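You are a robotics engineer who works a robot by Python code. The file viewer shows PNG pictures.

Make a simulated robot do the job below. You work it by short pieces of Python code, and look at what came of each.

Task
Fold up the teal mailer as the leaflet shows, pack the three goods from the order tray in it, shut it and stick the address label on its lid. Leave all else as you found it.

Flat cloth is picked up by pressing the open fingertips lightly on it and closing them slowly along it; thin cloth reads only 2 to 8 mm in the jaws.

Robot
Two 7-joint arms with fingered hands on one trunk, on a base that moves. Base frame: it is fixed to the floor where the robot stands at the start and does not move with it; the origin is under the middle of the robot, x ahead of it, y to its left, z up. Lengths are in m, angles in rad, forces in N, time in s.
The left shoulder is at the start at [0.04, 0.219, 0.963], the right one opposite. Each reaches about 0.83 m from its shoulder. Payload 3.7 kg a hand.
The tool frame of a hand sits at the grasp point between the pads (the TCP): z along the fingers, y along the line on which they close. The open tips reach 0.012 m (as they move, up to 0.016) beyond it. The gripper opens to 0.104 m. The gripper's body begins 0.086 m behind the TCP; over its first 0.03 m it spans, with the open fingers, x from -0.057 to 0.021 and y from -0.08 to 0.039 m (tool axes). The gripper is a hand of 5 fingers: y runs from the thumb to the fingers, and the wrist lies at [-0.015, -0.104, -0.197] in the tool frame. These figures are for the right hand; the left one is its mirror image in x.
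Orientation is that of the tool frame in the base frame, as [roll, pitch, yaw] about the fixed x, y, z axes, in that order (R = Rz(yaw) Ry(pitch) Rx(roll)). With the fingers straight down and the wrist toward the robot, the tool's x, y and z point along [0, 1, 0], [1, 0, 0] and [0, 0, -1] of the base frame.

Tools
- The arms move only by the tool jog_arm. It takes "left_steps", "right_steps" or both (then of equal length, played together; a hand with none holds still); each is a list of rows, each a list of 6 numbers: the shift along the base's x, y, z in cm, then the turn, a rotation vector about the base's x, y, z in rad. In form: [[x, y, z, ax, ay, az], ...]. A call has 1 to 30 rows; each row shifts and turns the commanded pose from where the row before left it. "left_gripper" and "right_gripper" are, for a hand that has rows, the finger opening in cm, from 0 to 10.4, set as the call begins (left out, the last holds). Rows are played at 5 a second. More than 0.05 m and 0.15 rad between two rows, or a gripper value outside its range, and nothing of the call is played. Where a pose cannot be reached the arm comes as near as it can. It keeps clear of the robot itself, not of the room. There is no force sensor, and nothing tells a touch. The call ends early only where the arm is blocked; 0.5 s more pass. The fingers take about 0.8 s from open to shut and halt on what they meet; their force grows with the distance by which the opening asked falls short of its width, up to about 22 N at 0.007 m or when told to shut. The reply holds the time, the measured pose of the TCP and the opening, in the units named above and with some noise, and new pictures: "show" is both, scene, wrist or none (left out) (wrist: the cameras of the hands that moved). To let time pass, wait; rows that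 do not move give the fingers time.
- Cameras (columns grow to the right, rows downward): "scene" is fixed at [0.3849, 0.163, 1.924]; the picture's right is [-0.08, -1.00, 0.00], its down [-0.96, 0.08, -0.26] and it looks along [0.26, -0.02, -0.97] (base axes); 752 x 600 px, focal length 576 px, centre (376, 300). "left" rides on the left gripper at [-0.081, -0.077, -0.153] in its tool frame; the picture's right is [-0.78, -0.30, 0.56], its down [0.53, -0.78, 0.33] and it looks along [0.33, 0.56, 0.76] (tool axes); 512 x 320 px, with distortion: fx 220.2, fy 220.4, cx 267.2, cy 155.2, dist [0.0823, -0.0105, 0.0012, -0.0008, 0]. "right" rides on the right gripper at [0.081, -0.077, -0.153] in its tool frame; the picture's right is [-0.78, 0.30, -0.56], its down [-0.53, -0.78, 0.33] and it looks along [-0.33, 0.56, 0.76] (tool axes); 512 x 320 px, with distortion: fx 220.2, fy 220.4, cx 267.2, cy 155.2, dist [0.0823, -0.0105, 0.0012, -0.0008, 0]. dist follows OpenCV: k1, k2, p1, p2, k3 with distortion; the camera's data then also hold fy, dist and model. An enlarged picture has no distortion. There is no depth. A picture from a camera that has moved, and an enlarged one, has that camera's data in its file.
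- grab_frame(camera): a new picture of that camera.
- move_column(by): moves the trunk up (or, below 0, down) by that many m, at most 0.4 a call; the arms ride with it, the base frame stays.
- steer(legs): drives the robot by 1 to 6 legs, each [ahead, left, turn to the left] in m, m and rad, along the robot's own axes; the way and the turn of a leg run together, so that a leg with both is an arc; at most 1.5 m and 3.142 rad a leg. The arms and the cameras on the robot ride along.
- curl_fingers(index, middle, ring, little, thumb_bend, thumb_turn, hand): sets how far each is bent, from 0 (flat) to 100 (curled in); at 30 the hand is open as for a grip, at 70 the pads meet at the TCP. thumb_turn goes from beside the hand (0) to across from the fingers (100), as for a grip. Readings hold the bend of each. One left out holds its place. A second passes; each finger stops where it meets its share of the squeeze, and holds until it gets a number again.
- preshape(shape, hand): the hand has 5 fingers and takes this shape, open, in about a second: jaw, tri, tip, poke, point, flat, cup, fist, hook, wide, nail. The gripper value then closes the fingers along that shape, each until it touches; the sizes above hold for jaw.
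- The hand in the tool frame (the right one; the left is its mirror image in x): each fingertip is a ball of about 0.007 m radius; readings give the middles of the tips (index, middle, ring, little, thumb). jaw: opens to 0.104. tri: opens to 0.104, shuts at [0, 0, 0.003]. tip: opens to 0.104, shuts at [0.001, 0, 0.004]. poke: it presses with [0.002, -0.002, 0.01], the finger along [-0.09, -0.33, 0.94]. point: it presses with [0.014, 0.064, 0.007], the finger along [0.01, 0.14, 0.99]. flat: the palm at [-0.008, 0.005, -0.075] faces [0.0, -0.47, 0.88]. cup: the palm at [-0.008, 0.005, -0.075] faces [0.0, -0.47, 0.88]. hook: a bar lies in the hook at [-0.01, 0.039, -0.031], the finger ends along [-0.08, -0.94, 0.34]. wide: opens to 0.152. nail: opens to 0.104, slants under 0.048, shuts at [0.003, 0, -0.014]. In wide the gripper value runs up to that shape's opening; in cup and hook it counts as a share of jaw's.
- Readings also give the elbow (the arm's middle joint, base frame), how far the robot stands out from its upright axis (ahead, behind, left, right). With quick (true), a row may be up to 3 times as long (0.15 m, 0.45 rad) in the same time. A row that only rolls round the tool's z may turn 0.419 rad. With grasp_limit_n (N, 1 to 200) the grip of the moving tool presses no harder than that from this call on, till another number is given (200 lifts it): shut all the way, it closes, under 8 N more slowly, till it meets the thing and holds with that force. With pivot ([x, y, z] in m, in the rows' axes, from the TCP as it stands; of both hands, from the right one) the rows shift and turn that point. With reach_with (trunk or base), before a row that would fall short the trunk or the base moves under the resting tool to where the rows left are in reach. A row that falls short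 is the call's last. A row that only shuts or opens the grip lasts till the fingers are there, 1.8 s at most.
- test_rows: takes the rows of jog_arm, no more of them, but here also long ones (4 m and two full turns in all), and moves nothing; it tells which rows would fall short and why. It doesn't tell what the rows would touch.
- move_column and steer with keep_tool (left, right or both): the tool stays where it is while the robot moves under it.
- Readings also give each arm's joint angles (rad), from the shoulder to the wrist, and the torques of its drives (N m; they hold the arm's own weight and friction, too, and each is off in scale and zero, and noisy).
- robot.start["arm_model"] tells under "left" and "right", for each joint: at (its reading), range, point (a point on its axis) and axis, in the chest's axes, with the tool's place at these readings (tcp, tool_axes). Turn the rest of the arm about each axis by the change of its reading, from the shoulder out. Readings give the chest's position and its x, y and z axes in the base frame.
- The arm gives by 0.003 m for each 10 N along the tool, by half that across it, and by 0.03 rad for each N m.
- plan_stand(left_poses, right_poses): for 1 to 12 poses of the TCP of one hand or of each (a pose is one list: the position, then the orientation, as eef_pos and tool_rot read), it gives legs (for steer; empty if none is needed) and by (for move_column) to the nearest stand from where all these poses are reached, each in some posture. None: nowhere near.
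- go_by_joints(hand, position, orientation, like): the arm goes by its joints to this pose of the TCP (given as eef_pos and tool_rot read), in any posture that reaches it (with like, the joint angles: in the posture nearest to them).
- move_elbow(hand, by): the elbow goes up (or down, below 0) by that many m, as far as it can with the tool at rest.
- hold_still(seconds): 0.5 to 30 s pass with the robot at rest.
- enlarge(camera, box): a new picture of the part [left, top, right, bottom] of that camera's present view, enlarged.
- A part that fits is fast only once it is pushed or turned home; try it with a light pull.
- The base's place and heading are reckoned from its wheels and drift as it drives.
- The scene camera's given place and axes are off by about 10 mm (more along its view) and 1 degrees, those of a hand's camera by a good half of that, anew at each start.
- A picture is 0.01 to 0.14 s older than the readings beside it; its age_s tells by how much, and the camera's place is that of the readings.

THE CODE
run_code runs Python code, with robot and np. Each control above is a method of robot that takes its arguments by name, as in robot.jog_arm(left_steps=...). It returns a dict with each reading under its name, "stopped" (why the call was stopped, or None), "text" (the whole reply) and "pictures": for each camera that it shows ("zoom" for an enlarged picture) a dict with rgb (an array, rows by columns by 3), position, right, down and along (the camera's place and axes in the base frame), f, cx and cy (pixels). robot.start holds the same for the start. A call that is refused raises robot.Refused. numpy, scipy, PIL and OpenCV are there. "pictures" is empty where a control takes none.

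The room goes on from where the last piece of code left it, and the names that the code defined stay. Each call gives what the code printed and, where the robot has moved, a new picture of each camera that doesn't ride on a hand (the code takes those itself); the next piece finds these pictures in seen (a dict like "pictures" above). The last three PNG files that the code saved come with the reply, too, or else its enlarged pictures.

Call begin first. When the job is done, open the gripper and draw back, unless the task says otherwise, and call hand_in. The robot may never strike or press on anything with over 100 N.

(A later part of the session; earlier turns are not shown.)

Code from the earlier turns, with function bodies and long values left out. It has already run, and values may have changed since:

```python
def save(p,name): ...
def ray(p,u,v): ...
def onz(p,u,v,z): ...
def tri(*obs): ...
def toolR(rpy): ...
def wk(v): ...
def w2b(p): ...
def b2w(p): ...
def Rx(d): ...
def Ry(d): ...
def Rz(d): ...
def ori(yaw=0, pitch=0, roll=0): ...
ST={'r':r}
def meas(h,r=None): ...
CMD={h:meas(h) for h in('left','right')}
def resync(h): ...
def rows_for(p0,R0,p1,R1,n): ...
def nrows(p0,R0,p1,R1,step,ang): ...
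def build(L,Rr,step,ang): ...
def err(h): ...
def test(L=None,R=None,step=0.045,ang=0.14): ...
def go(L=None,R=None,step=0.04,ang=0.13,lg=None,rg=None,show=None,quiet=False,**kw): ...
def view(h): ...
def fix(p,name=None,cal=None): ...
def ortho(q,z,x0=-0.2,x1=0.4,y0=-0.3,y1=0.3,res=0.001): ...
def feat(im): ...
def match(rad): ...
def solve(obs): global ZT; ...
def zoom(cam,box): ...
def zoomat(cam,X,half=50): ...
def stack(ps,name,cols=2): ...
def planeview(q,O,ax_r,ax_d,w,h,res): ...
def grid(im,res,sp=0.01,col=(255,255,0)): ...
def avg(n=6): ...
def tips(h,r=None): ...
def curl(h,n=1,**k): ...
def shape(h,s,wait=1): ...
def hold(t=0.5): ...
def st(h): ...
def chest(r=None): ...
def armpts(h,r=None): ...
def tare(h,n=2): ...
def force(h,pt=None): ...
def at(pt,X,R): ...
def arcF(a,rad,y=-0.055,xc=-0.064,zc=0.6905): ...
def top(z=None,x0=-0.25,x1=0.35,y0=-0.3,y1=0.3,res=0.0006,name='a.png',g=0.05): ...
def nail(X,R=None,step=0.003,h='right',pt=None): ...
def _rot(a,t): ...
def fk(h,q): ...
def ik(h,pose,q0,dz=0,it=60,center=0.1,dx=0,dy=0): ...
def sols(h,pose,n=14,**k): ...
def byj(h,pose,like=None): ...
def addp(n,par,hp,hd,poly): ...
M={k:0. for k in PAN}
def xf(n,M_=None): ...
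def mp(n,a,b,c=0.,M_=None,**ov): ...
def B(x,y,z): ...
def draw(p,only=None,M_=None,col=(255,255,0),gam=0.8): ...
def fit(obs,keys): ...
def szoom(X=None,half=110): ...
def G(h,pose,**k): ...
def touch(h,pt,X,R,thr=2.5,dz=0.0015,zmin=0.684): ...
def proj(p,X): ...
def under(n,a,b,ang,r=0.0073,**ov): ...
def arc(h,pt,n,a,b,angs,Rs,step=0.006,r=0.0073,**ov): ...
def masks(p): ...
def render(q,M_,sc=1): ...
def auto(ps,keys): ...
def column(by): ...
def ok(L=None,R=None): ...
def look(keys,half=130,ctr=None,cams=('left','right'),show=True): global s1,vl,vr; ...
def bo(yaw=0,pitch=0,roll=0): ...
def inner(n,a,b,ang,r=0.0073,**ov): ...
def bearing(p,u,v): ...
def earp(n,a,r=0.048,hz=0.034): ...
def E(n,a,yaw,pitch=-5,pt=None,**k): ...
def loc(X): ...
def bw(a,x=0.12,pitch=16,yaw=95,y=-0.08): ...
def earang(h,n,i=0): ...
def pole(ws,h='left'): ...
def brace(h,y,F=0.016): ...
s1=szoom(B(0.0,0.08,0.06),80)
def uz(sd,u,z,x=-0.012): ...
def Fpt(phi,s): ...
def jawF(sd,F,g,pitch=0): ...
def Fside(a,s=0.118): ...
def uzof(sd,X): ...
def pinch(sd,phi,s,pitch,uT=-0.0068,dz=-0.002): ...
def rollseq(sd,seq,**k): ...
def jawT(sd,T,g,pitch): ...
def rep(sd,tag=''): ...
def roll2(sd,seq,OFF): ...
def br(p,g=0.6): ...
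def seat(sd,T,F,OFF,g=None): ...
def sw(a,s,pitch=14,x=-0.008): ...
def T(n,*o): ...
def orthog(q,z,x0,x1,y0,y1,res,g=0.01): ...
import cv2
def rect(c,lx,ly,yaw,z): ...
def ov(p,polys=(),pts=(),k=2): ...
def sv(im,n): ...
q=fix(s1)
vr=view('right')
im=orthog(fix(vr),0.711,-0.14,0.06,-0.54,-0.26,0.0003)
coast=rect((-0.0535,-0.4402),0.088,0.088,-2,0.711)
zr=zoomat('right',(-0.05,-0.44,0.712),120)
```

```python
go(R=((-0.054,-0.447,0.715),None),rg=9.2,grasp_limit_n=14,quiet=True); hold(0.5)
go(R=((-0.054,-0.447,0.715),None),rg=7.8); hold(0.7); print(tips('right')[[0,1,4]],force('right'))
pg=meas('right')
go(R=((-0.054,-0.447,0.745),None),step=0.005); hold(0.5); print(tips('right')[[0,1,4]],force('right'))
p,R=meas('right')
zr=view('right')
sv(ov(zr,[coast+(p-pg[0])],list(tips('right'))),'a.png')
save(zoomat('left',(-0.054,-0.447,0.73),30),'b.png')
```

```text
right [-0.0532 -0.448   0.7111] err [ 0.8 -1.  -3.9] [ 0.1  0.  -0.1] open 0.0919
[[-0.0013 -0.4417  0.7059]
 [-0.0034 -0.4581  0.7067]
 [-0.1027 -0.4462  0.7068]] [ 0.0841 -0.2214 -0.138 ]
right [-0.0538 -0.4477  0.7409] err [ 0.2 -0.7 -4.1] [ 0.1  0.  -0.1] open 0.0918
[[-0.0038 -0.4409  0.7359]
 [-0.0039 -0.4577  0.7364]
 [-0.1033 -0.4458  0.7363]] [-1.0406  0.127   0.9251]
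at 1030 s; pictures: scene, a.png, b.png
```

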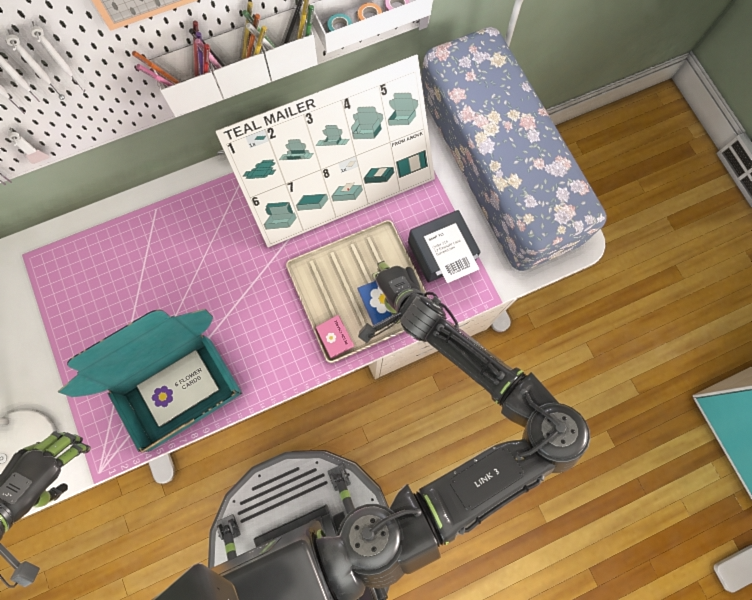

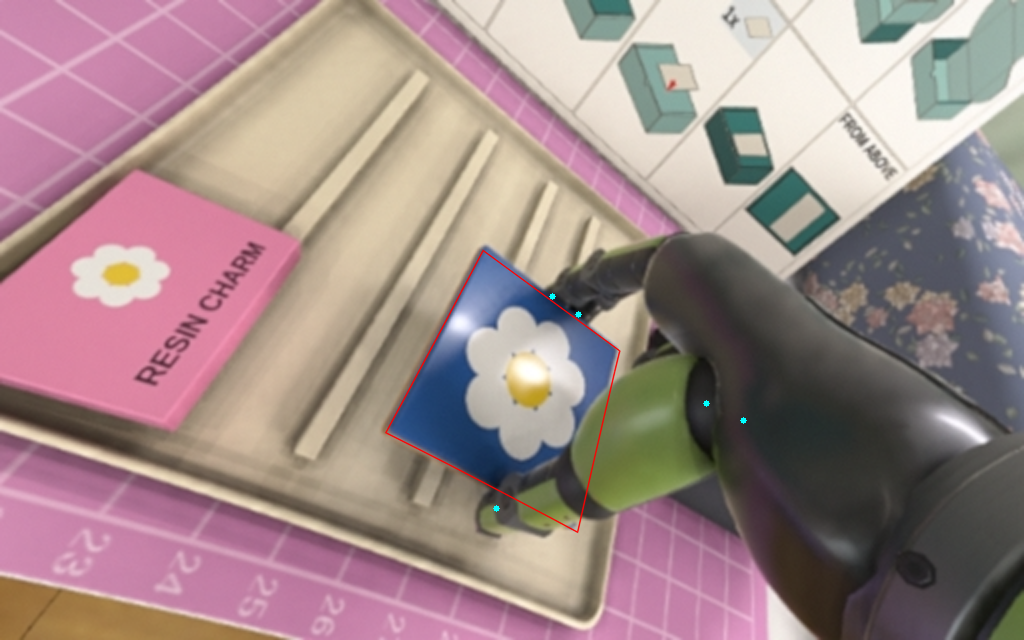

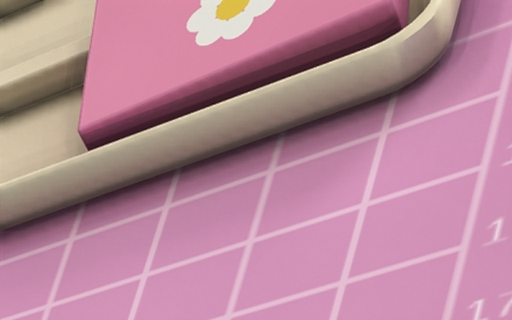

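```python
zlf=zoom('right',[355,70,445,135]); sv(ov(zlf),'c.png')
path=[((-0.06,-0.43,0.81),None),((-0.07,-0.25,0.815),bo(-1,0)),(B(-0.03,-0.04,0.12),bo(0,0)),(B(0.0,-0.04,0.09),None)]
ok(R=path)
go(R=path,step=0.02); hold(0.5); print(ST['r']['right_opening'])
go(R=(B(0.001,-0.04,0.06),bo(0,3)),step=0.01); tare('right')
for z in (0.048,0.038,0.033,0.030):
    go(R=(B(0.001,-0.04,z),None),step=0.006,quiet=True); F=force('right'); print(z,np.round(loc(meas('right')[0]),4),F)
    if np.linalg.norm(F)>3: break
print(np.round([loc(t) for t in tips('right')],4))
z1=zoomat('left',B(0,-0.02,0.03),70); vr=view('right')
sv(ov(z1),'a.png'); sv(ov(vr),'b.png')
```

```text
every row is in reach
right [-0.0534 -0.0089  0.7804] err [-1.1 -2.4 -2.8] [0.1 0.1 0.1] open 0.0916
0.0916
right [-0.0514 -0.0081  0.7506] err [-0.  -1.8 -2.6] [0.3 0.1 0.1] open 0.0916
0.048 [ 0.0016 -0.0424  0.0452] [ 0.2791  0.2562 -0.3805]
0.038 [ 0.0014 -0.0417  0.0349] [-0.1627 -0.1613  0.4395]
0.033 [-0.     -0.0402  0.0297] [-0.0537 -0.2522  0.0261]
0.03 [ 0.0001 -0.041   0.0264] [-0.0982 -0.0834 -0.0248]
[[ 0.0498 -0.0324  0.0241]
 [ 0.0501 -0.0488  0.0238]
 [-0.0064 -0.0661  0.0925]
 [-0.0088 -0.0782  0.0956]
 [-0.051  -0.0408  0.0201]]
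at 1042 s; pictures: scene, c.png, a.png, b.png
```

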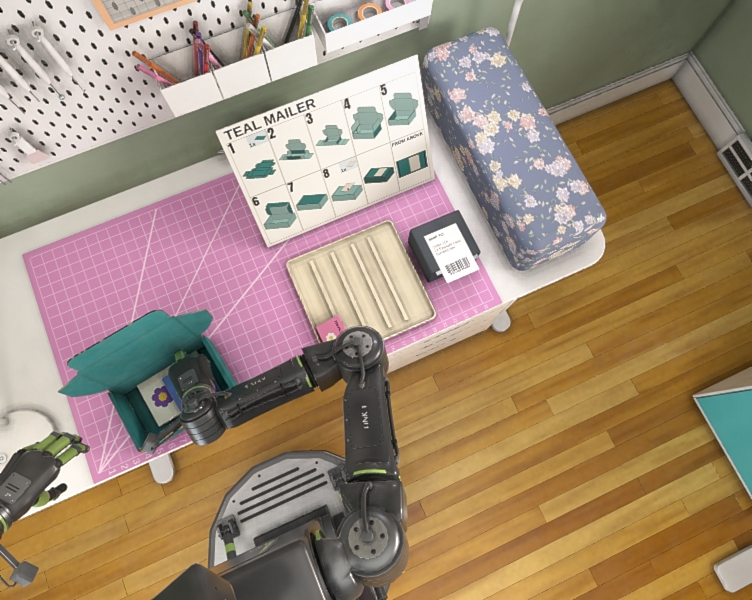

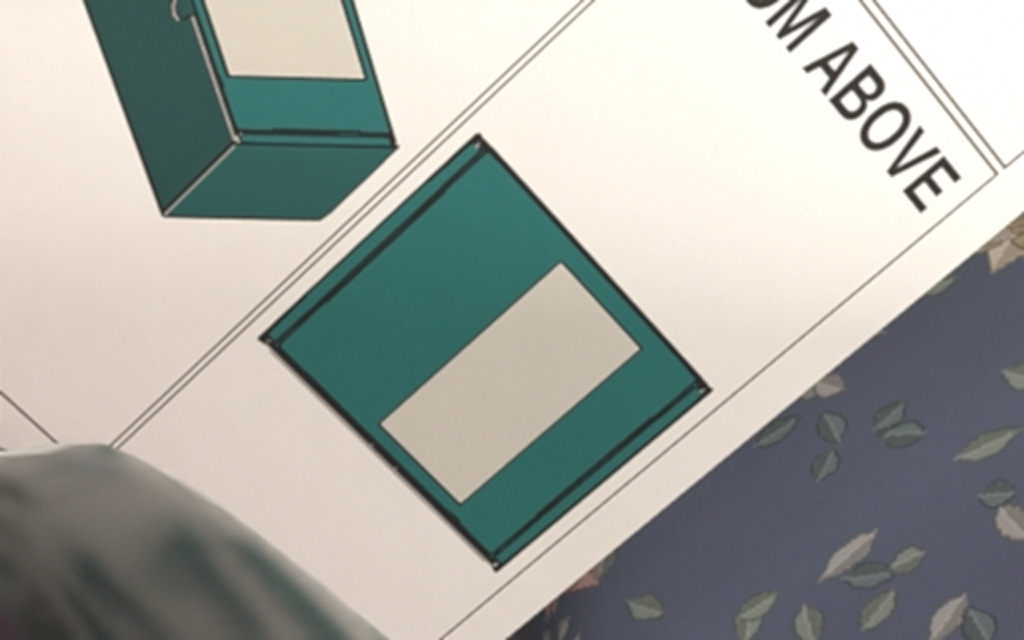

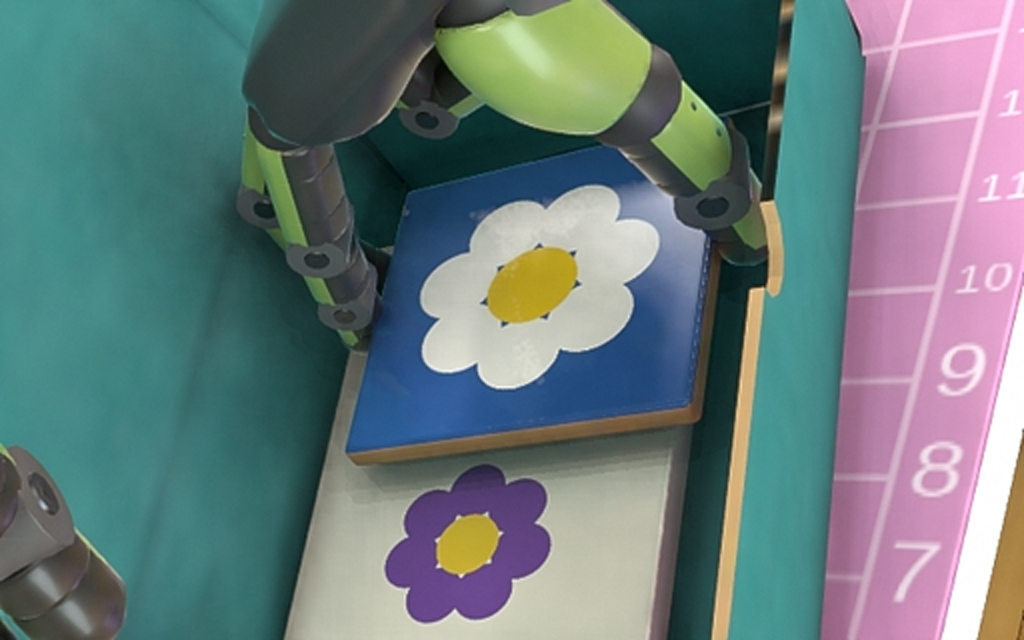

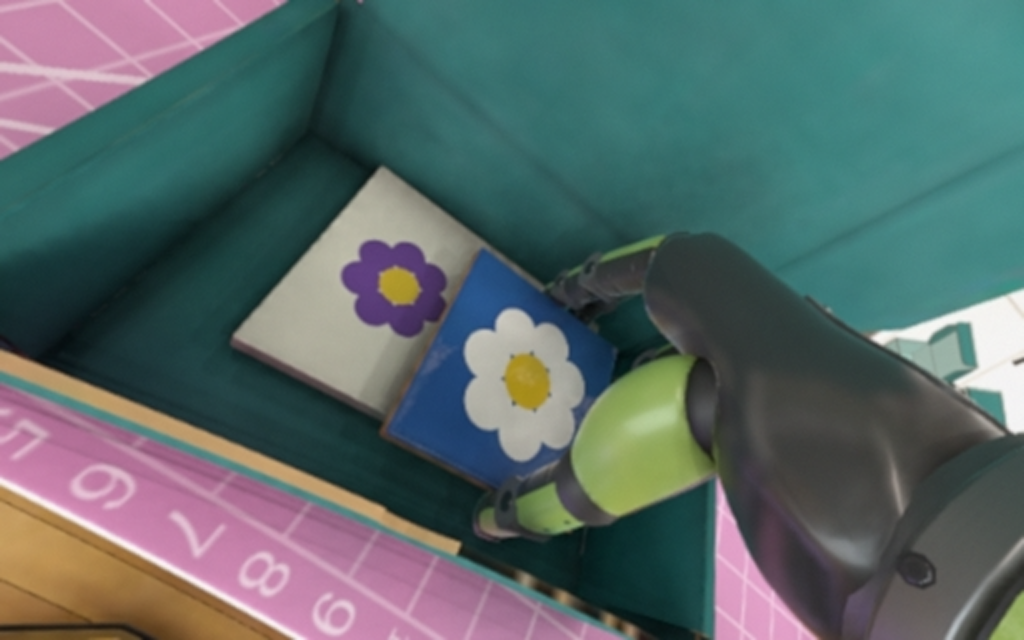

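```python
for z in (0.028,0.0265,0.025,0.0235):
    go(R=(B(0.002,-0.039,z),None),step=0.006,quiet=True); F=force('right'); print(z,np.round(loc(meas('right')[0]),4),F)
    if F[2]>1.8: break
go(R=(CMD['right'][0],None),rg=9.6); hold(0.7); print(np.round([loc(t) for t in tips('right')[[0,1,4]]],4))
TH=np.array([0,-0.055,0.003]); p,R=CMD['right']; X=p+R@TH
go(R=at(TH,X+np.array([0.001,0,0.0]),bo(0,11)),step=0.004,ang=0.04); print(np.round([loc(t) for t in tips('right')[[0,1,4]]],4))
z1=zoomat('left',B(0,-0.02,0.03),70); sv(ov(z1),'a.png')
# leaflet label position by homography
src=np.float32([[479,134],[711,390],[497,571],[260,338]]); dst=np.float32([[0.0673,0.1075],[0.0673,-0.1075],[-0.0673,-0.1075],[-0.0673,0.1075]])
Hm=cv2.getPerspectiveTransform(src,dst); lab=cv2.perspectiveTransform(np.float32([[[561,262],[641,349],[462,505],[380,425]]]),Hm)[0]; print(lab,lab.mean(0))
```

```text
0.028 [ 0.0008 -0.0407  0.0251] [ 0.5262  0.1549 -0.2343]
0.0265 [ 0.0013 -0.0392  0.0242] [-0.1802 -0.0924 -0.0634]
0.025 [ 0.0012 -0.0402  0.0233] [-0.5486 -0.1766  2.9067]
right [-0.0511 -0.0066  0.716 ] err [-0.6 -1.4 -2.2] [ 0.2 -0.2  0. ] open 0.093
[[ 0.0522 -0.0331  0.0193]
 [ 0.0527 -0.0497  0.0199]
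 [-0.0518 -0.0398  0.0157]]
right [-0.0505 -0.007   0.7225] err [ 0.3 -1.6 -3.3] [-0.1  0.   0.1] open 0.0957
[[ 0.0495 -0.0344  0.0325]
 [ 0.0522 -0.0502  0.0342]
 [-0.0482 -0.0403  0.0157]]
[[ 0.0561  0.0177]
 [ 0.0562 -0.0571]
 [-0.0562 -0.0578]
 [-0.0567  0.0171]] [-0.0001 -0.02  ]
at 1047 s; pictures: scene, a.png
```

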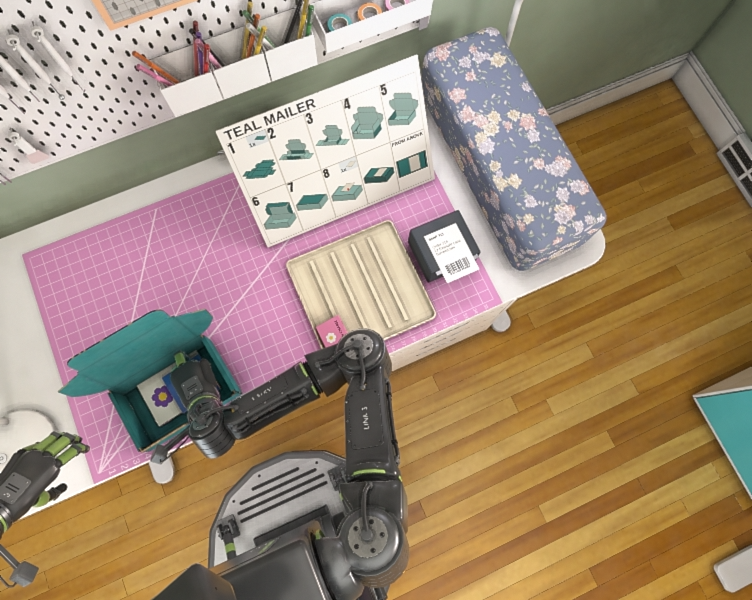

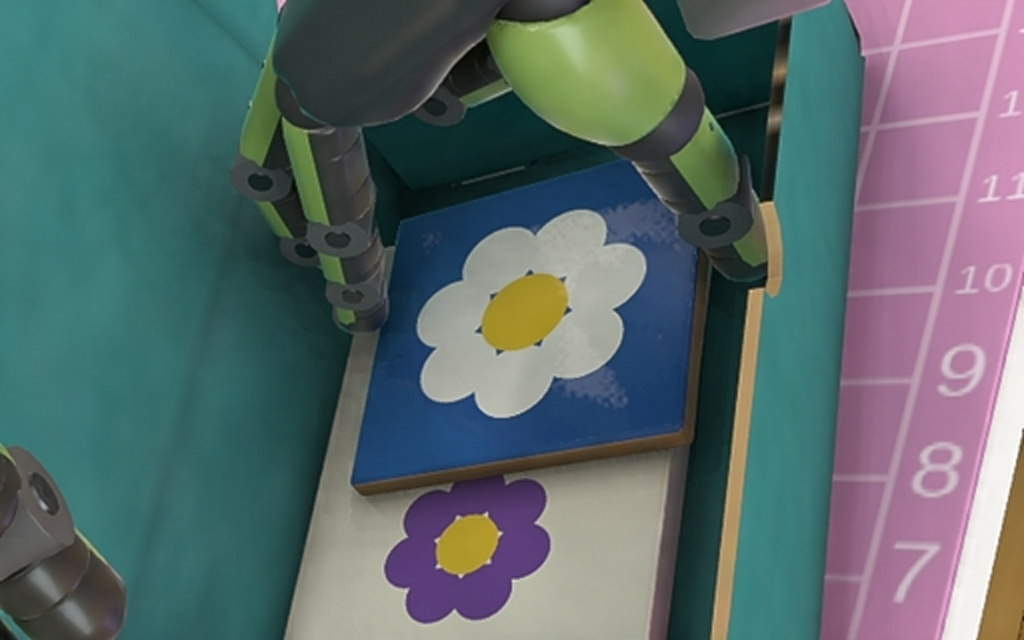

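```python
go(R=(CMD['right'][0],None),rg=9.0,quiet=True); go(R=(CMD['right'][0],None),rg=8.4,quiet=True); hold(0.5)
go(R=(CMD['right'][0]+[-0.002,0,0.015],None),step=0.005)
go(R=(B(-0.01,-0.04,0.11),None),step=0.015)
go(R=[(B(-0.03,-0.12,0.13),None),((-0.075,-0.335,0.80),ori(3,0))],step=0.03,grasp_limit_n=200); hold(0.5)
look(['x','y','yaw'],half=110,show=False); save(s1,'c.png')
vr=view('right'); vra=vr
sv(ov(vr),'b.png')
zc=zoomat('left',(-0.075,-0.31,0.71),25); sv(ov(zc),'a.png')
```

```text
right [-0.0522 -0.0072  0.7379] err [ 0.7 -1.8 -2.9] [-0.1  0.1  0. ] open 0.0857
right [-0.0623 -0.0111  0.8013] err [-0.1 -3.1 -1.9] [-0.1  0.1  0. ] open 0.0841
right [-0.0749 -0.3372  0.7986] err [ 0.1 -2.2 -1.4] [0.1 0.  0. ] open 0.0841
{'x': -0.0539, 'y': 0.034, 'yaw': 9.9221}
at 1056 s; pictures: scene, c.png, b.png, a.png
```

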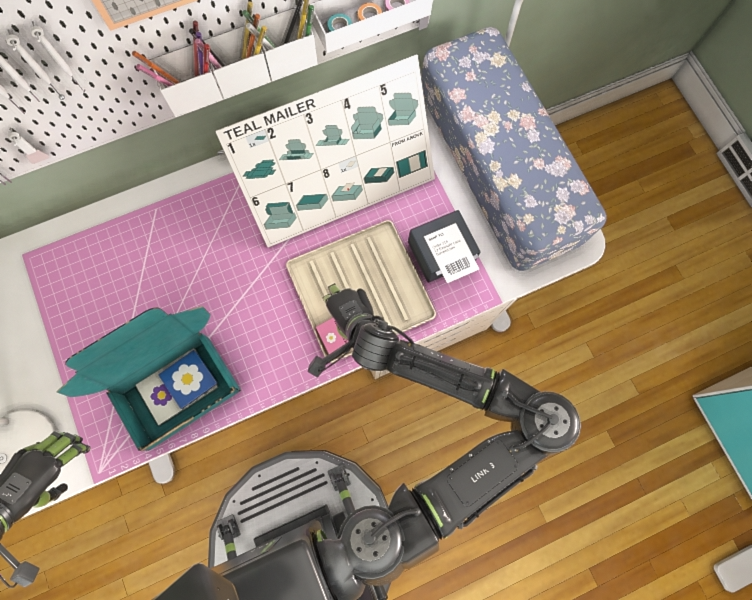

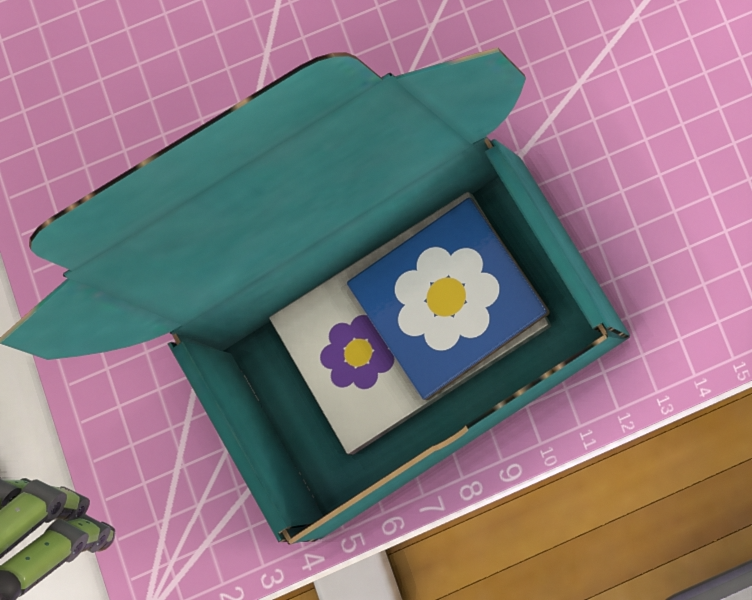

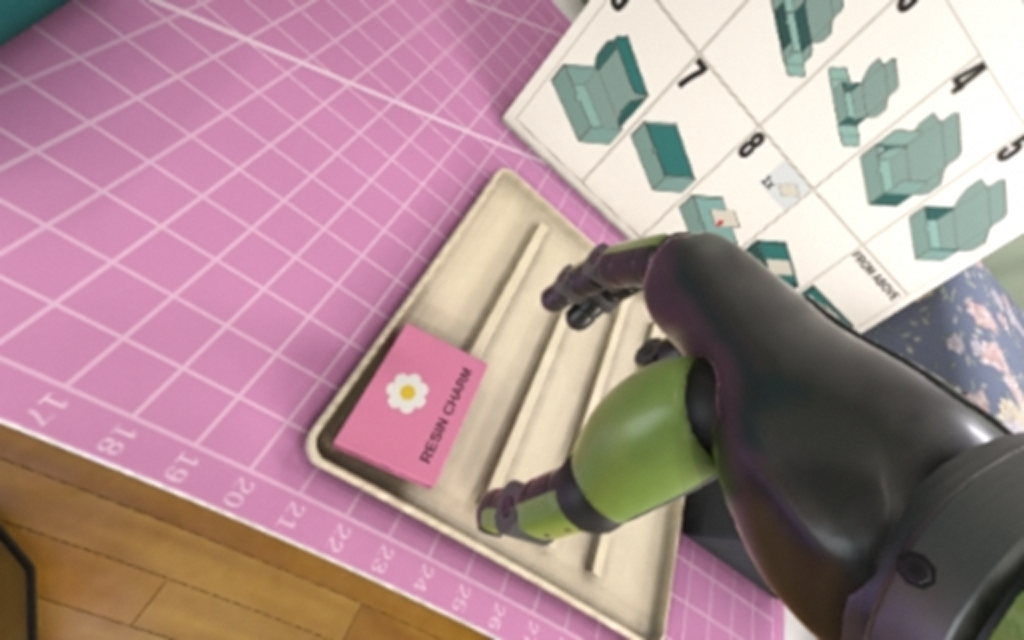

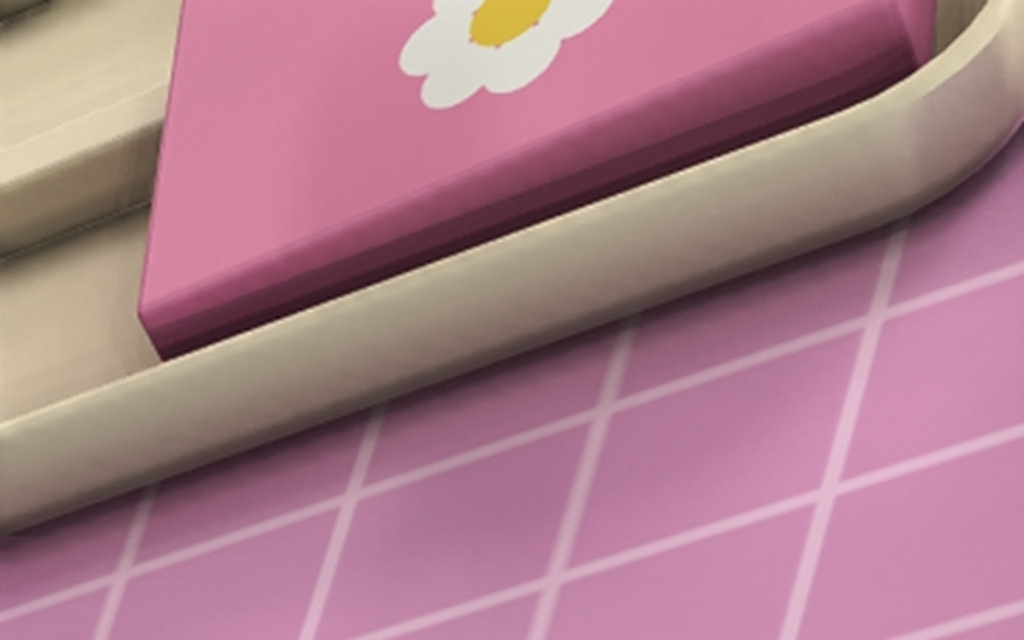

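```python
qa=fix(vra); qb=fix(zr)
h2=lambda u,v:((u+0.5)/2-0.5,(v+0.5)/2-0.5)
for n,a,b in[('BL',(407,324),(137,171)),('BR',(487,364),(302,241)),('FR',(432,486),(172,427))]:
    print(n,tri((qa,*h2(*a)),(qb,*h2(*b))))
print('FL',onz(qa,*h2(334,444),0.713), 'rim',onz(qa,*h2(380,492),0.7065))
```

```text
BL (array([-0.042 , -0.2828,  0.7072]), [4.303685935505181e-05, 4.303685935509643e-05])
BR (array([-0.0377, -0.3362,  0.7154]), [0.00014803550491123576, 0.0001480355049112346])
FR (array([-0.1131, -0.3409,  0.7111]), [0.00037623750961332314, 0.0003762375096133297])
FL [-0.1177 -0.2856  0.713 ] rim [-0.1257 -0.3188  0.7065]
at 1056 s; pictures: none, as the robot has not moved
```

```python
qc=fix(zc)
print('BL',tri((qa,*h2(407,324)),(qc,*h2(141,308))), tri((qb,*h2(137,171)),(qc,*h2(141,308))))
go(R=((-0.075,-0.312,0.765),ori(3,0)),rg=9.0); hold(0.5)
vr=view('right'); zc=zoom('left',[330,0,420,56]); sv(ov(zc),'a.png'); z2=zoomat('right',(-0.078,-0.312,0.715),110); sv(ov(z2),'b.png')
```

```text
BL (array([-0.0429, -0.2825,  0.7096]), [0.00023135527314264352, 0.00023135527314271524]) (array([-0.0425, -0.2834,  0.709 ]), [0.00024973863965543057, 0.0002497386396554324])
right [-0.0755 -0.3134  0.7622] err [-0.5 -1.4 -2.8] [ 0.  -0.1 -0. ] open 0.0898
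at 1058 s; pictures: scene, a.png, b.png
```

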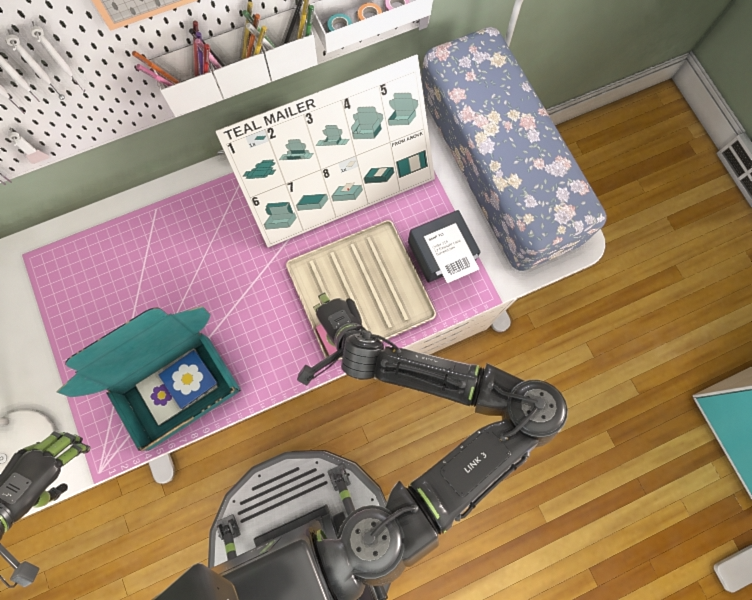

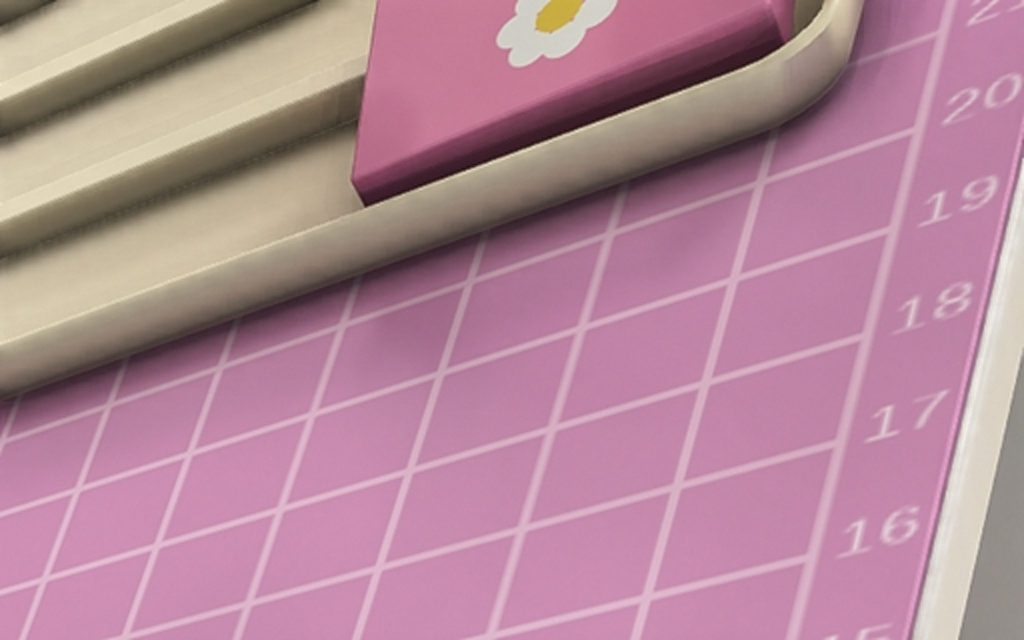

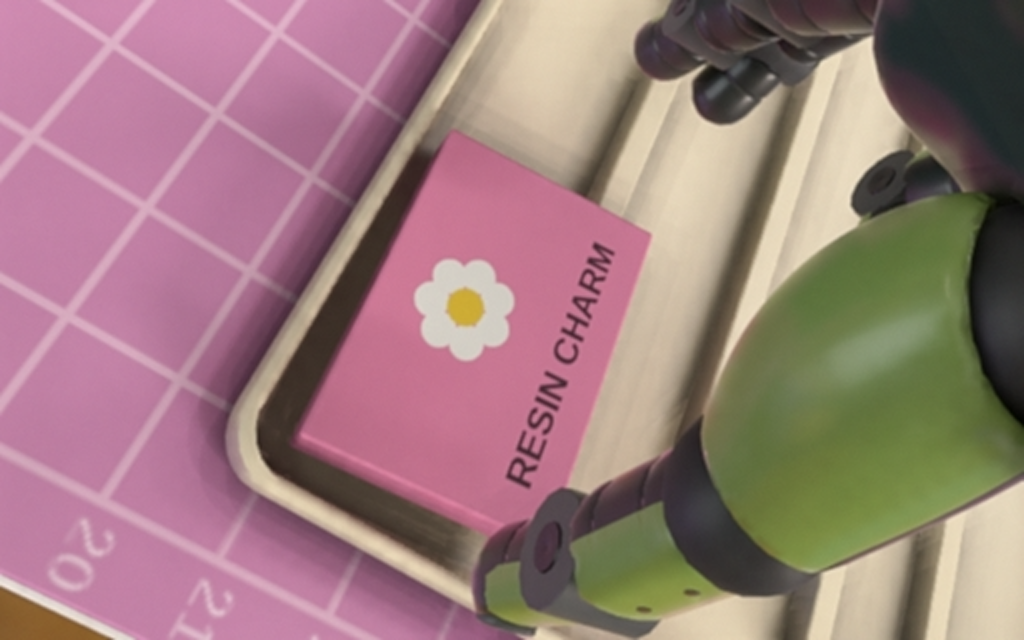

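```python
for rr in (9,-9): print(rr,ori(3.5,0,rr)[:,0])
rl=9 if ori(3.5,0,9)[2,0]<0 else -9
Rc=ori(3.5,0,rl)
go(R=((-0.069,-0.308,0.738),Rc),rg=10.0,step=0.015); hold(0.7); tare('right'); print(tips('right')[[0,1,4]])
for z in (0.728,0.723,0.7205):
    go(R=((-0.069,-0.308,z),None),step=0.005,quiet=True); F=force('right'); print(z,meas('right')[0],F)
    if F[2]>2.2: break
print(tips('right')[[0,1,4]])
z2=zoomat('right',(-0.085,-0.312,0.715),120); sv(ov(z2,[],list(tips('right'))),'b.png')
```

```text
9 [-0.0603  0.9858  0.1564]
-9 [-0.0603  0.9858 -0.1564]
right [-0.0694 -0.3088  0.7366] err [-0.4 -0.8 -1.4] [ 0.1 -0.2 -0.1] open 0.0962
[[-0.0138 -0.2976  0.7324]
 [-0.0118 -0.316   0.735 ]
 [-0.127  -0.3125  0.7347]]
0.728 [-0.0698 -0.3088  0.7253] [-0.3289 -0.1316  0.2009]
0.723 [-0.0709 -0.3095  0.7208] [-0.3919 -0.0401  0.3899]
0.7205 [-0.0691 -0.3093  0.7175] [ 0.0766 -0.1034  0.2252]
[[-0.0135 -0.298   0.7132]
 [-0.0115 -0.3164  0.7158]
 [-0.1267 -0.313   0.7155]]
at 1062 s; pictures: scene, b.png
```

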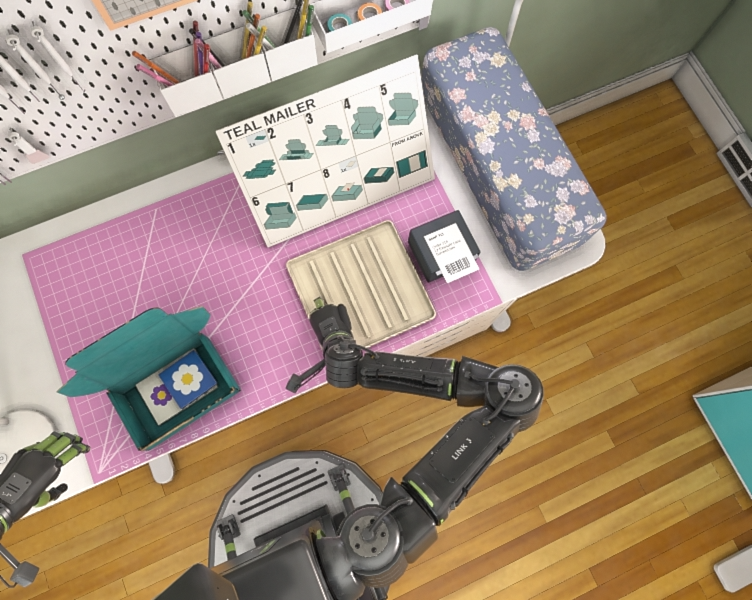

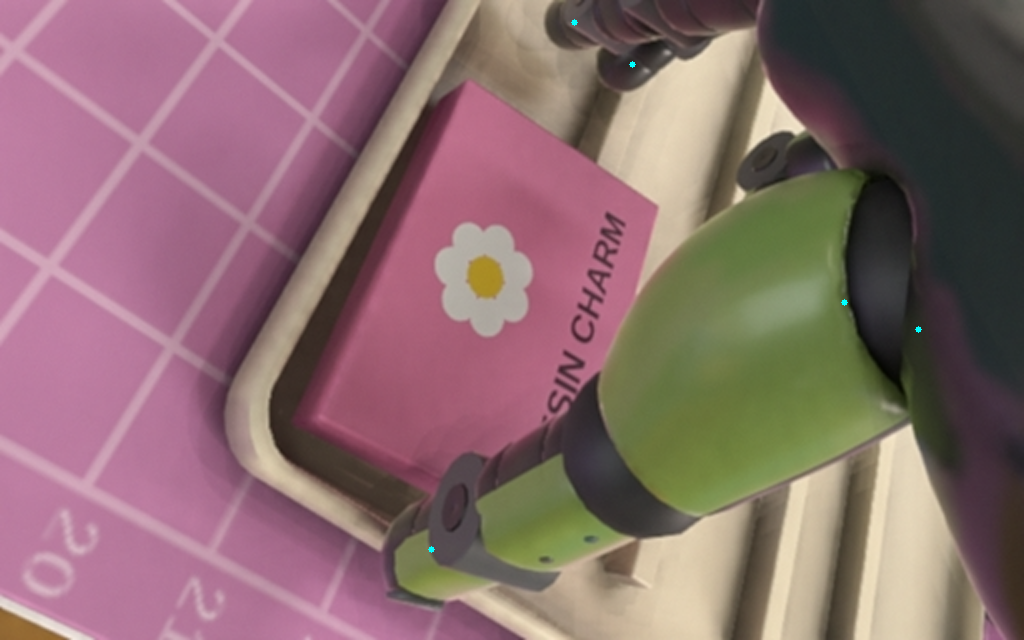

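```python
go(R=((-0.069,-0.308,0.7192),None),quiet=True); print(force('right'))
go(R=((-0.054,-0.3075,0.7192),None),step=0.003); print(force('right'),tips('right')[[0,1,4]])
go(R=((-0.055,-0.3075,0.7145),None),step=0.003); print(force('right'),tips('right')[[0,1,4]])
z2=zoomat('right',(-0.07,-0.312,0.715),120); sv(ov(z2,[],list(tips('right'))),'b.png')
```

```text
[-0.3392 -0.2683  0.1205]
right [-0.0546 -0.3079  0.7175] err [-0.6 -0.4 -1.7] [ 0.2 -0.2 -0.1] open 0.0962
[ 0.5908  0.1371 -1.0298] [[ 0.001  -0.2966  0.7132]
 [ 0.003  -0.315   0.7158]
 [-0.1122 -0.3115  0.7155]]
right [-0.0541 -0.3096  0.7119] err [ 0.9 -2.1 -2.6] [ 0.2 -0.2 -0.1] open 0.0962
[ 1.5791  0.0979 -2.0942] [[ 0.0015 -0.2982  0.7076]
 [ 0.0035 -0.3167  0.7102]
 [-0.1117 -0.3132  0.7099]]
at 1065 s; pictures: scene, b.png
```

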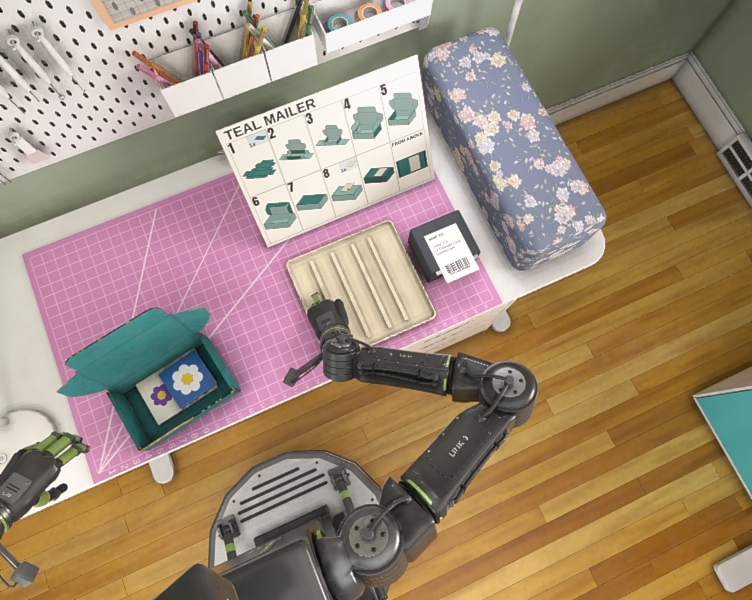

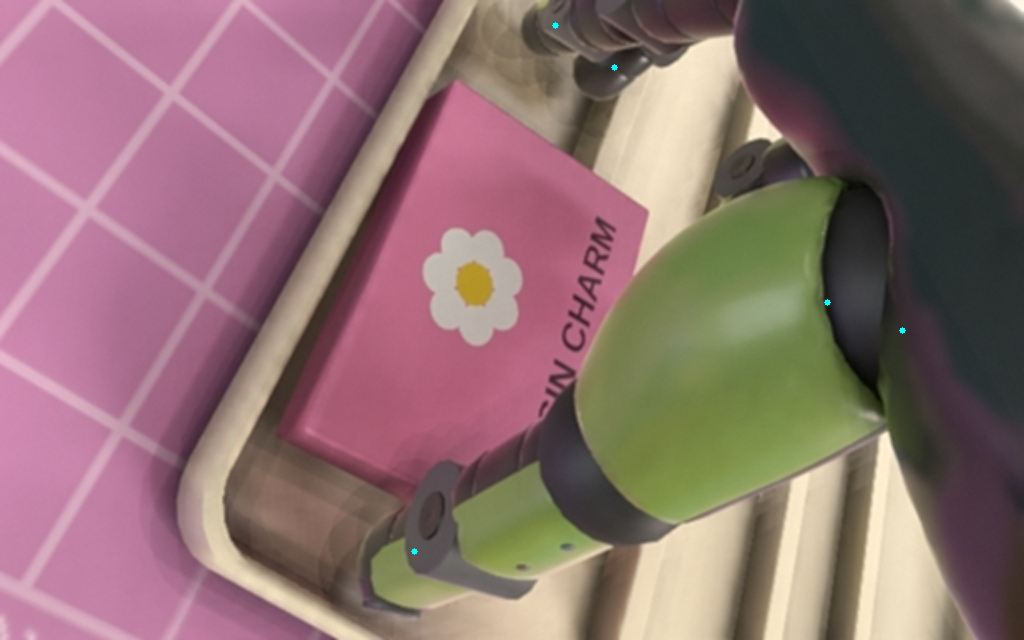

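```python
for g in (9.2,8.4): go(R=((-0.057,-0.3075,0.7145),None),rg=g,grasp_limit_n=14,quiet=True)
go(R=((-0.057,-0.3075,0.7145),None),rg=6.2); hold(0.7); print(force('right'),tips('right')[[0,1,4]],ST['r']['right_opening'])
go(R=((-0.057,-0.309,0.745),None),step=0.005)
go(R=((-0.057,-0.309,0.77),ori(3.5,0)),step=0.01); hold(0.5); print(tips('right')[[0,1,4]],ST['r']['right_opening'])
vr=view('right'); sv(ov(vr,[],list(tips('right'))),'b.png')
```

```text
right [-0.0561 -0.3091  0.7122] err [ 0.9 -1.6 -2.3] [ 0.2 -0.2 -0.1] open 0.0709
[ 1.0139 -0.5794 -1.5503] [[-0.0146 -0.2992  0.7069]
 [-0.0139 -0.3149  0.7098]
 [-0.0979 -0.3114  0.7091]] 0.0707
right [-0.0568 -0.3105  0.7425] err [ 0.2 -1.5 -2.5] [ 0.2 -0.3 -0.2] open 0.0706
right [-0.0578 -0.3106  0.7674] err [-0.8 -1.6 -2.6] [ 0.  -0.1 -0.2] open 0.0706
[[-0.0164 -0.2997  0.7631]
 [-0.0157 -0.3157  0.7635]
 [-0.1009 -0.3126  0.7644]] 0.0706
at 1072 s; pictures: scene, b.png
```

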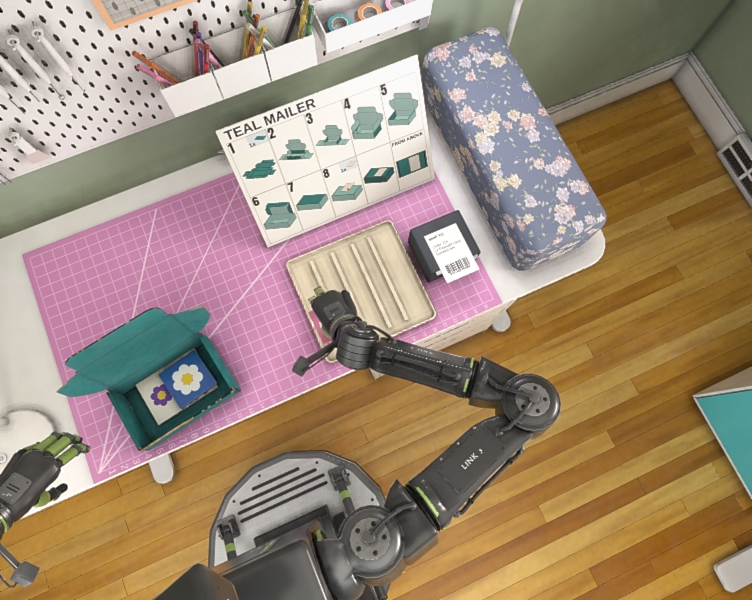

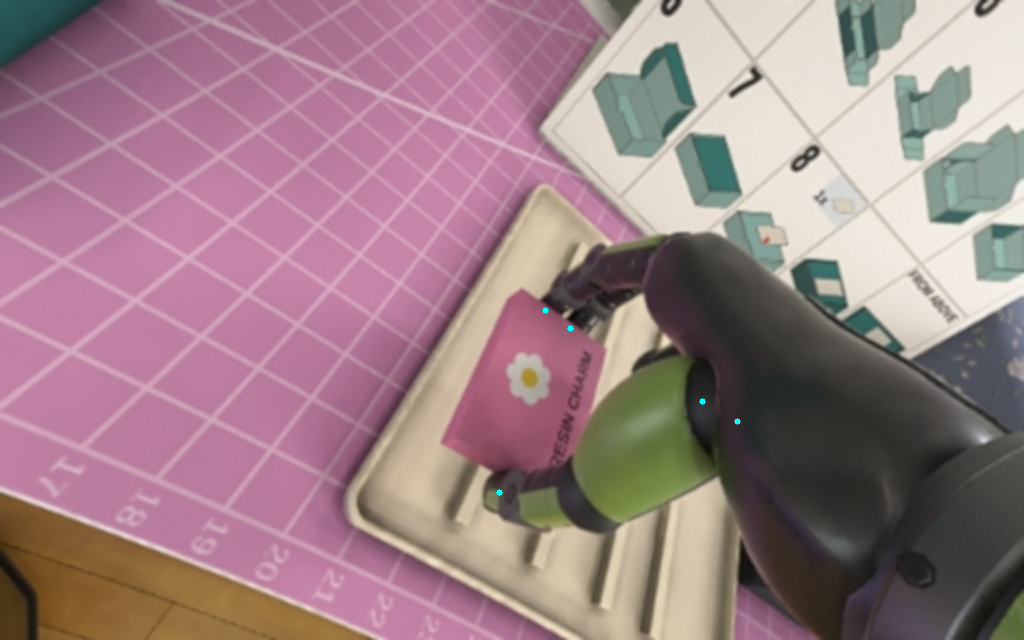

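```python
q=fix(s1); print('coaster',[np.round(loc(onz(q,u,v,0.712)),4).tolist() for u,v in[(347,283),(470,196),(549,316),(426,400)]])
print('cards',[np.round(loc(onz(q,u,v,0.705)),4).tolist() for u,v in[(270,318),(347,452)]])
qq=fix(vr); p,R=meas('right'); print('charm in hand',[np.round(R.T@(onz(qq,*h2(u,v),0.769)-p),4).tolist() for u,v in[(523,289),(606,349),(449,441)]])
path=[((-0.06,-0.29,0.81),None),((-0.07,-0.2,0.815),bo(-1,0)),(B(-0.02,0.043,0.12),bo(0,0)),(B(0.007,0.045,0.07),None)]
ok(R=path)
go(R=path,step=0.02); hold(0.5); tare('right')
for z in (0.05,0.04,0.034):
    go(R=(B(0.007,0.045,z),None),step=0.006,quiet=True); F=force('right'); print(z,np.round(loc(meas('right')[0]),4),F)
    if np.linalg.norm(F)>3: break
z1=zoomat('left',B(0,0.02,0.03),70); vr=view('right')
sv(ov(z1),'a.png'); sv(ov(vr),'b.png')
```

```text
coaster [[0.0535, 0.0154, 0.0188], [0.0587, -0.0733, 0.0188], [-0.0328, -0.0763, 0.0188], [-0.0352, 0.0102, 0.0188]]
cards [[0.063, 0.0661, 0.0118], [-0.034, 0.066, 0.0118]]
charm in hand [[0.026, 0.04, -0.0017], [-0.0287, 0.0403, -0.0017], [0.0291, -0.0368, -0.0017]]
every row is in reach
right [-0.0552  0.0771  0.7618] err [-0.4 -2.4 -1.4] [ 0.2 -0.3 -0.1] open 0.0707
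0.05 [0.0071 0.0448 0.0481] [ 0.2701  0.2067 -0.1878]
0.04 [0.0058 0.0438 0.0378] [-0.1815 -0.2838  0.3227]
0.034 [0.0067 0.0423 0.0323] [-0.7068 -0.5961  0.8603]
at 1082 s; pictures: scene, a.png, b.png
```

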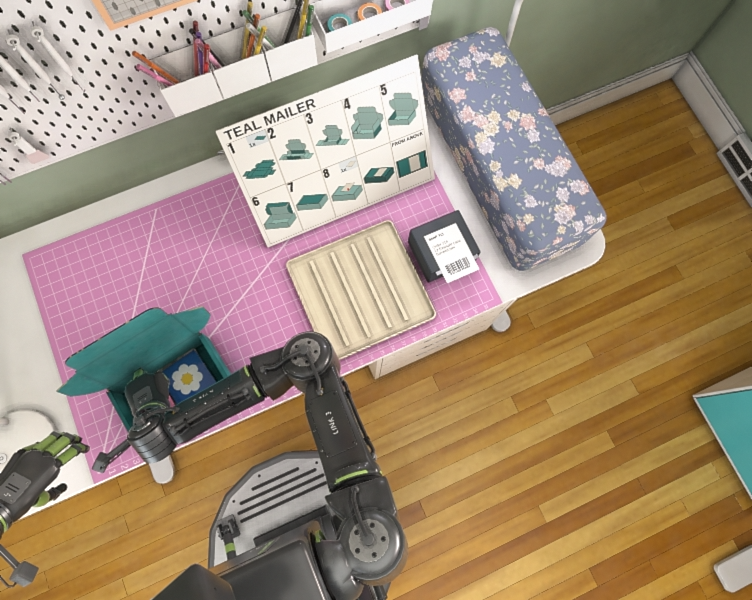

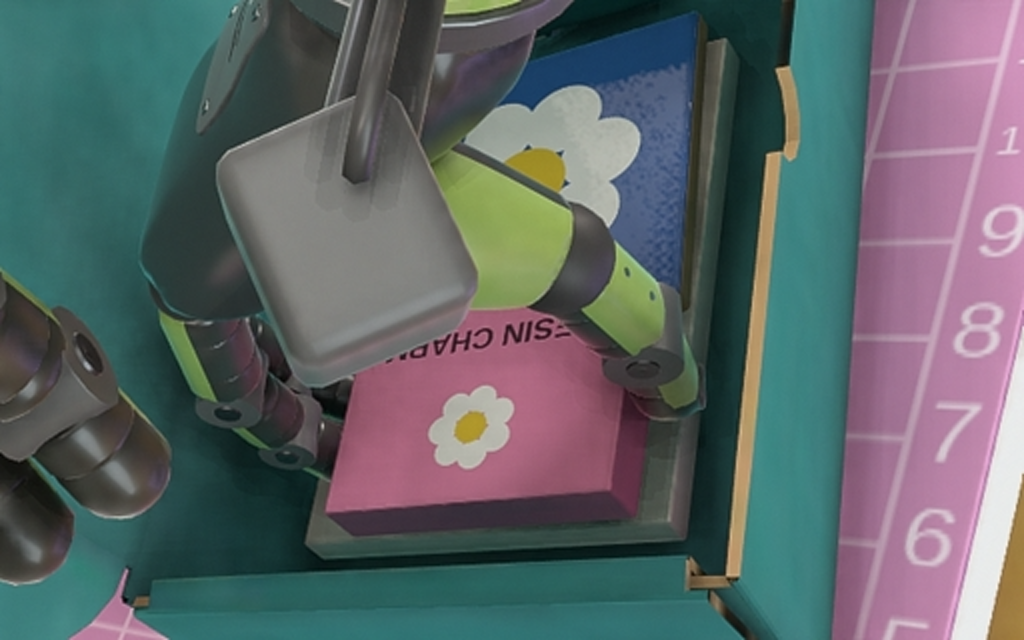

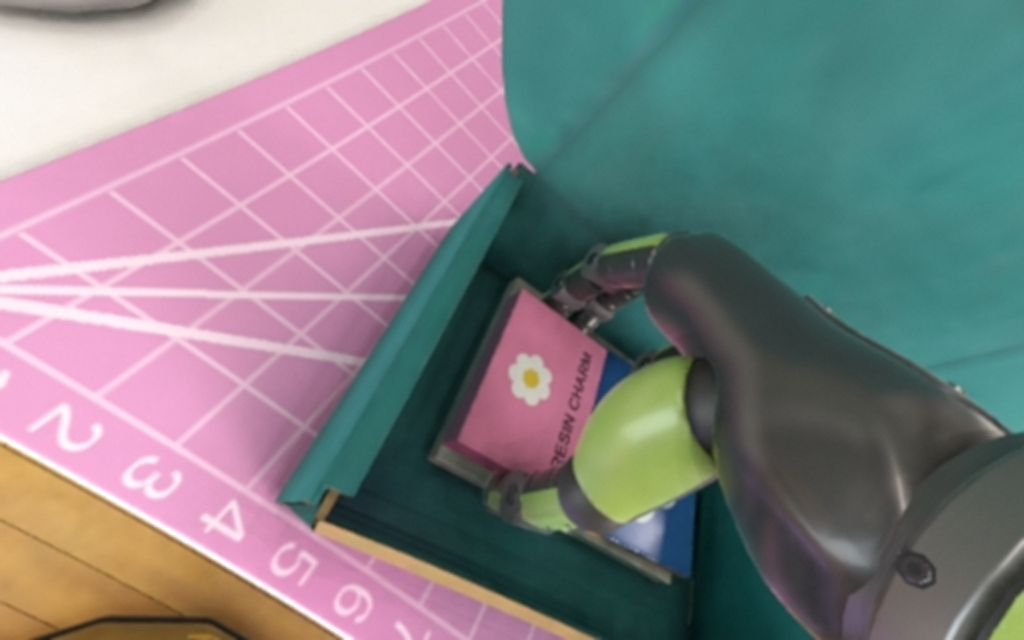

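```python
for z in (0.032,0.029,0.027,0.0255):
    go(R=(B(0.008,0.048,z),None),step=0.006,quiet=True); F=force('right'); print(z,np.round(loc(meas('right')[0]),4),F)
    if F[2]>2.0: break
go(R=(CMD['right'][0],None),rg=8.5); hold(0.7)
go(R=(B(0.006,0.048,0.05),None),step=0.005)
go(R=(B(-0.005,0.04,0.11),None),step=0.015,grasp_limit_n=200)
go(R=[(B(-0.04,-0.10,0.14),None),((-0.10,-0.22,0.86),ori(25,0))],step=0.03); hold(0.5)
look(['x','y','yaw','back','lid','wL','wR'],half=110); save(s1,'c.png'); print(M)
```

```text
0.032 [0.0063 0.0458 0.0307] [ 0.2475  0.0203 -0.1768]
0.029 [0.0063 0.0467 0.0272] [-0.4032 -0.1502 -0.0433]
0.027 [0.0071 0.047  0.0257] [ 0.1508 -0.0246  0.2348]
0.0255 [0.0072 0.047  0.0254] [-0.4657 -1.0109  4.2599]
right [-0.055   0.0816  0.7168] err [-0.7 -1.1 -1.9] [ 0.1 -0.2 -0.2] open 0.0863
right [-0.0562  0.0801  0.742 ] err [ 0.  -2.2 -1.2] [-0.  -0.1 -0.1] open 0.0857
right [-0.0644  0.0711  0.8008] err [ 1.3 -1.4 -2.4] [ 0.1 -0.1 -0.1] open 0.0857
right [-0.0994 -0.2209  0.8583] err [ 0.6 -0.9 -1.7] [ 0.  -0.3 -0.3] open 0.0857
{'x': -0.049, 'y': 0.037, 'yaw': 8.5467, 'back': 84.9884, 'lid': -1.3578, 'wL': -1.386, 'wR': 12.2351}
{'floor': 0.0, 'front': 88, 'back': 84.98836057793092, 'lid': -1.3577682633111186, 'tuck': 0.0, 'feL': 90, 'beL': 90, 'wL': -1.385978357186731, 'sL': 90, 'tL': 90, 'iL': 90, 'feR': 90, 'beR': 90, 'wR': 12.235106187239058, 'sR': 90, 'tR': 90, 'iR': 90, 'x': -0.04899131122622574, 'y': 0.03695633784023296, 'yaw': 8.546672021922635, 'z': 0, 'px': 0, 'py': 0}
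at 1093 s; pictures: scene, b.png, a.png, c.png
```

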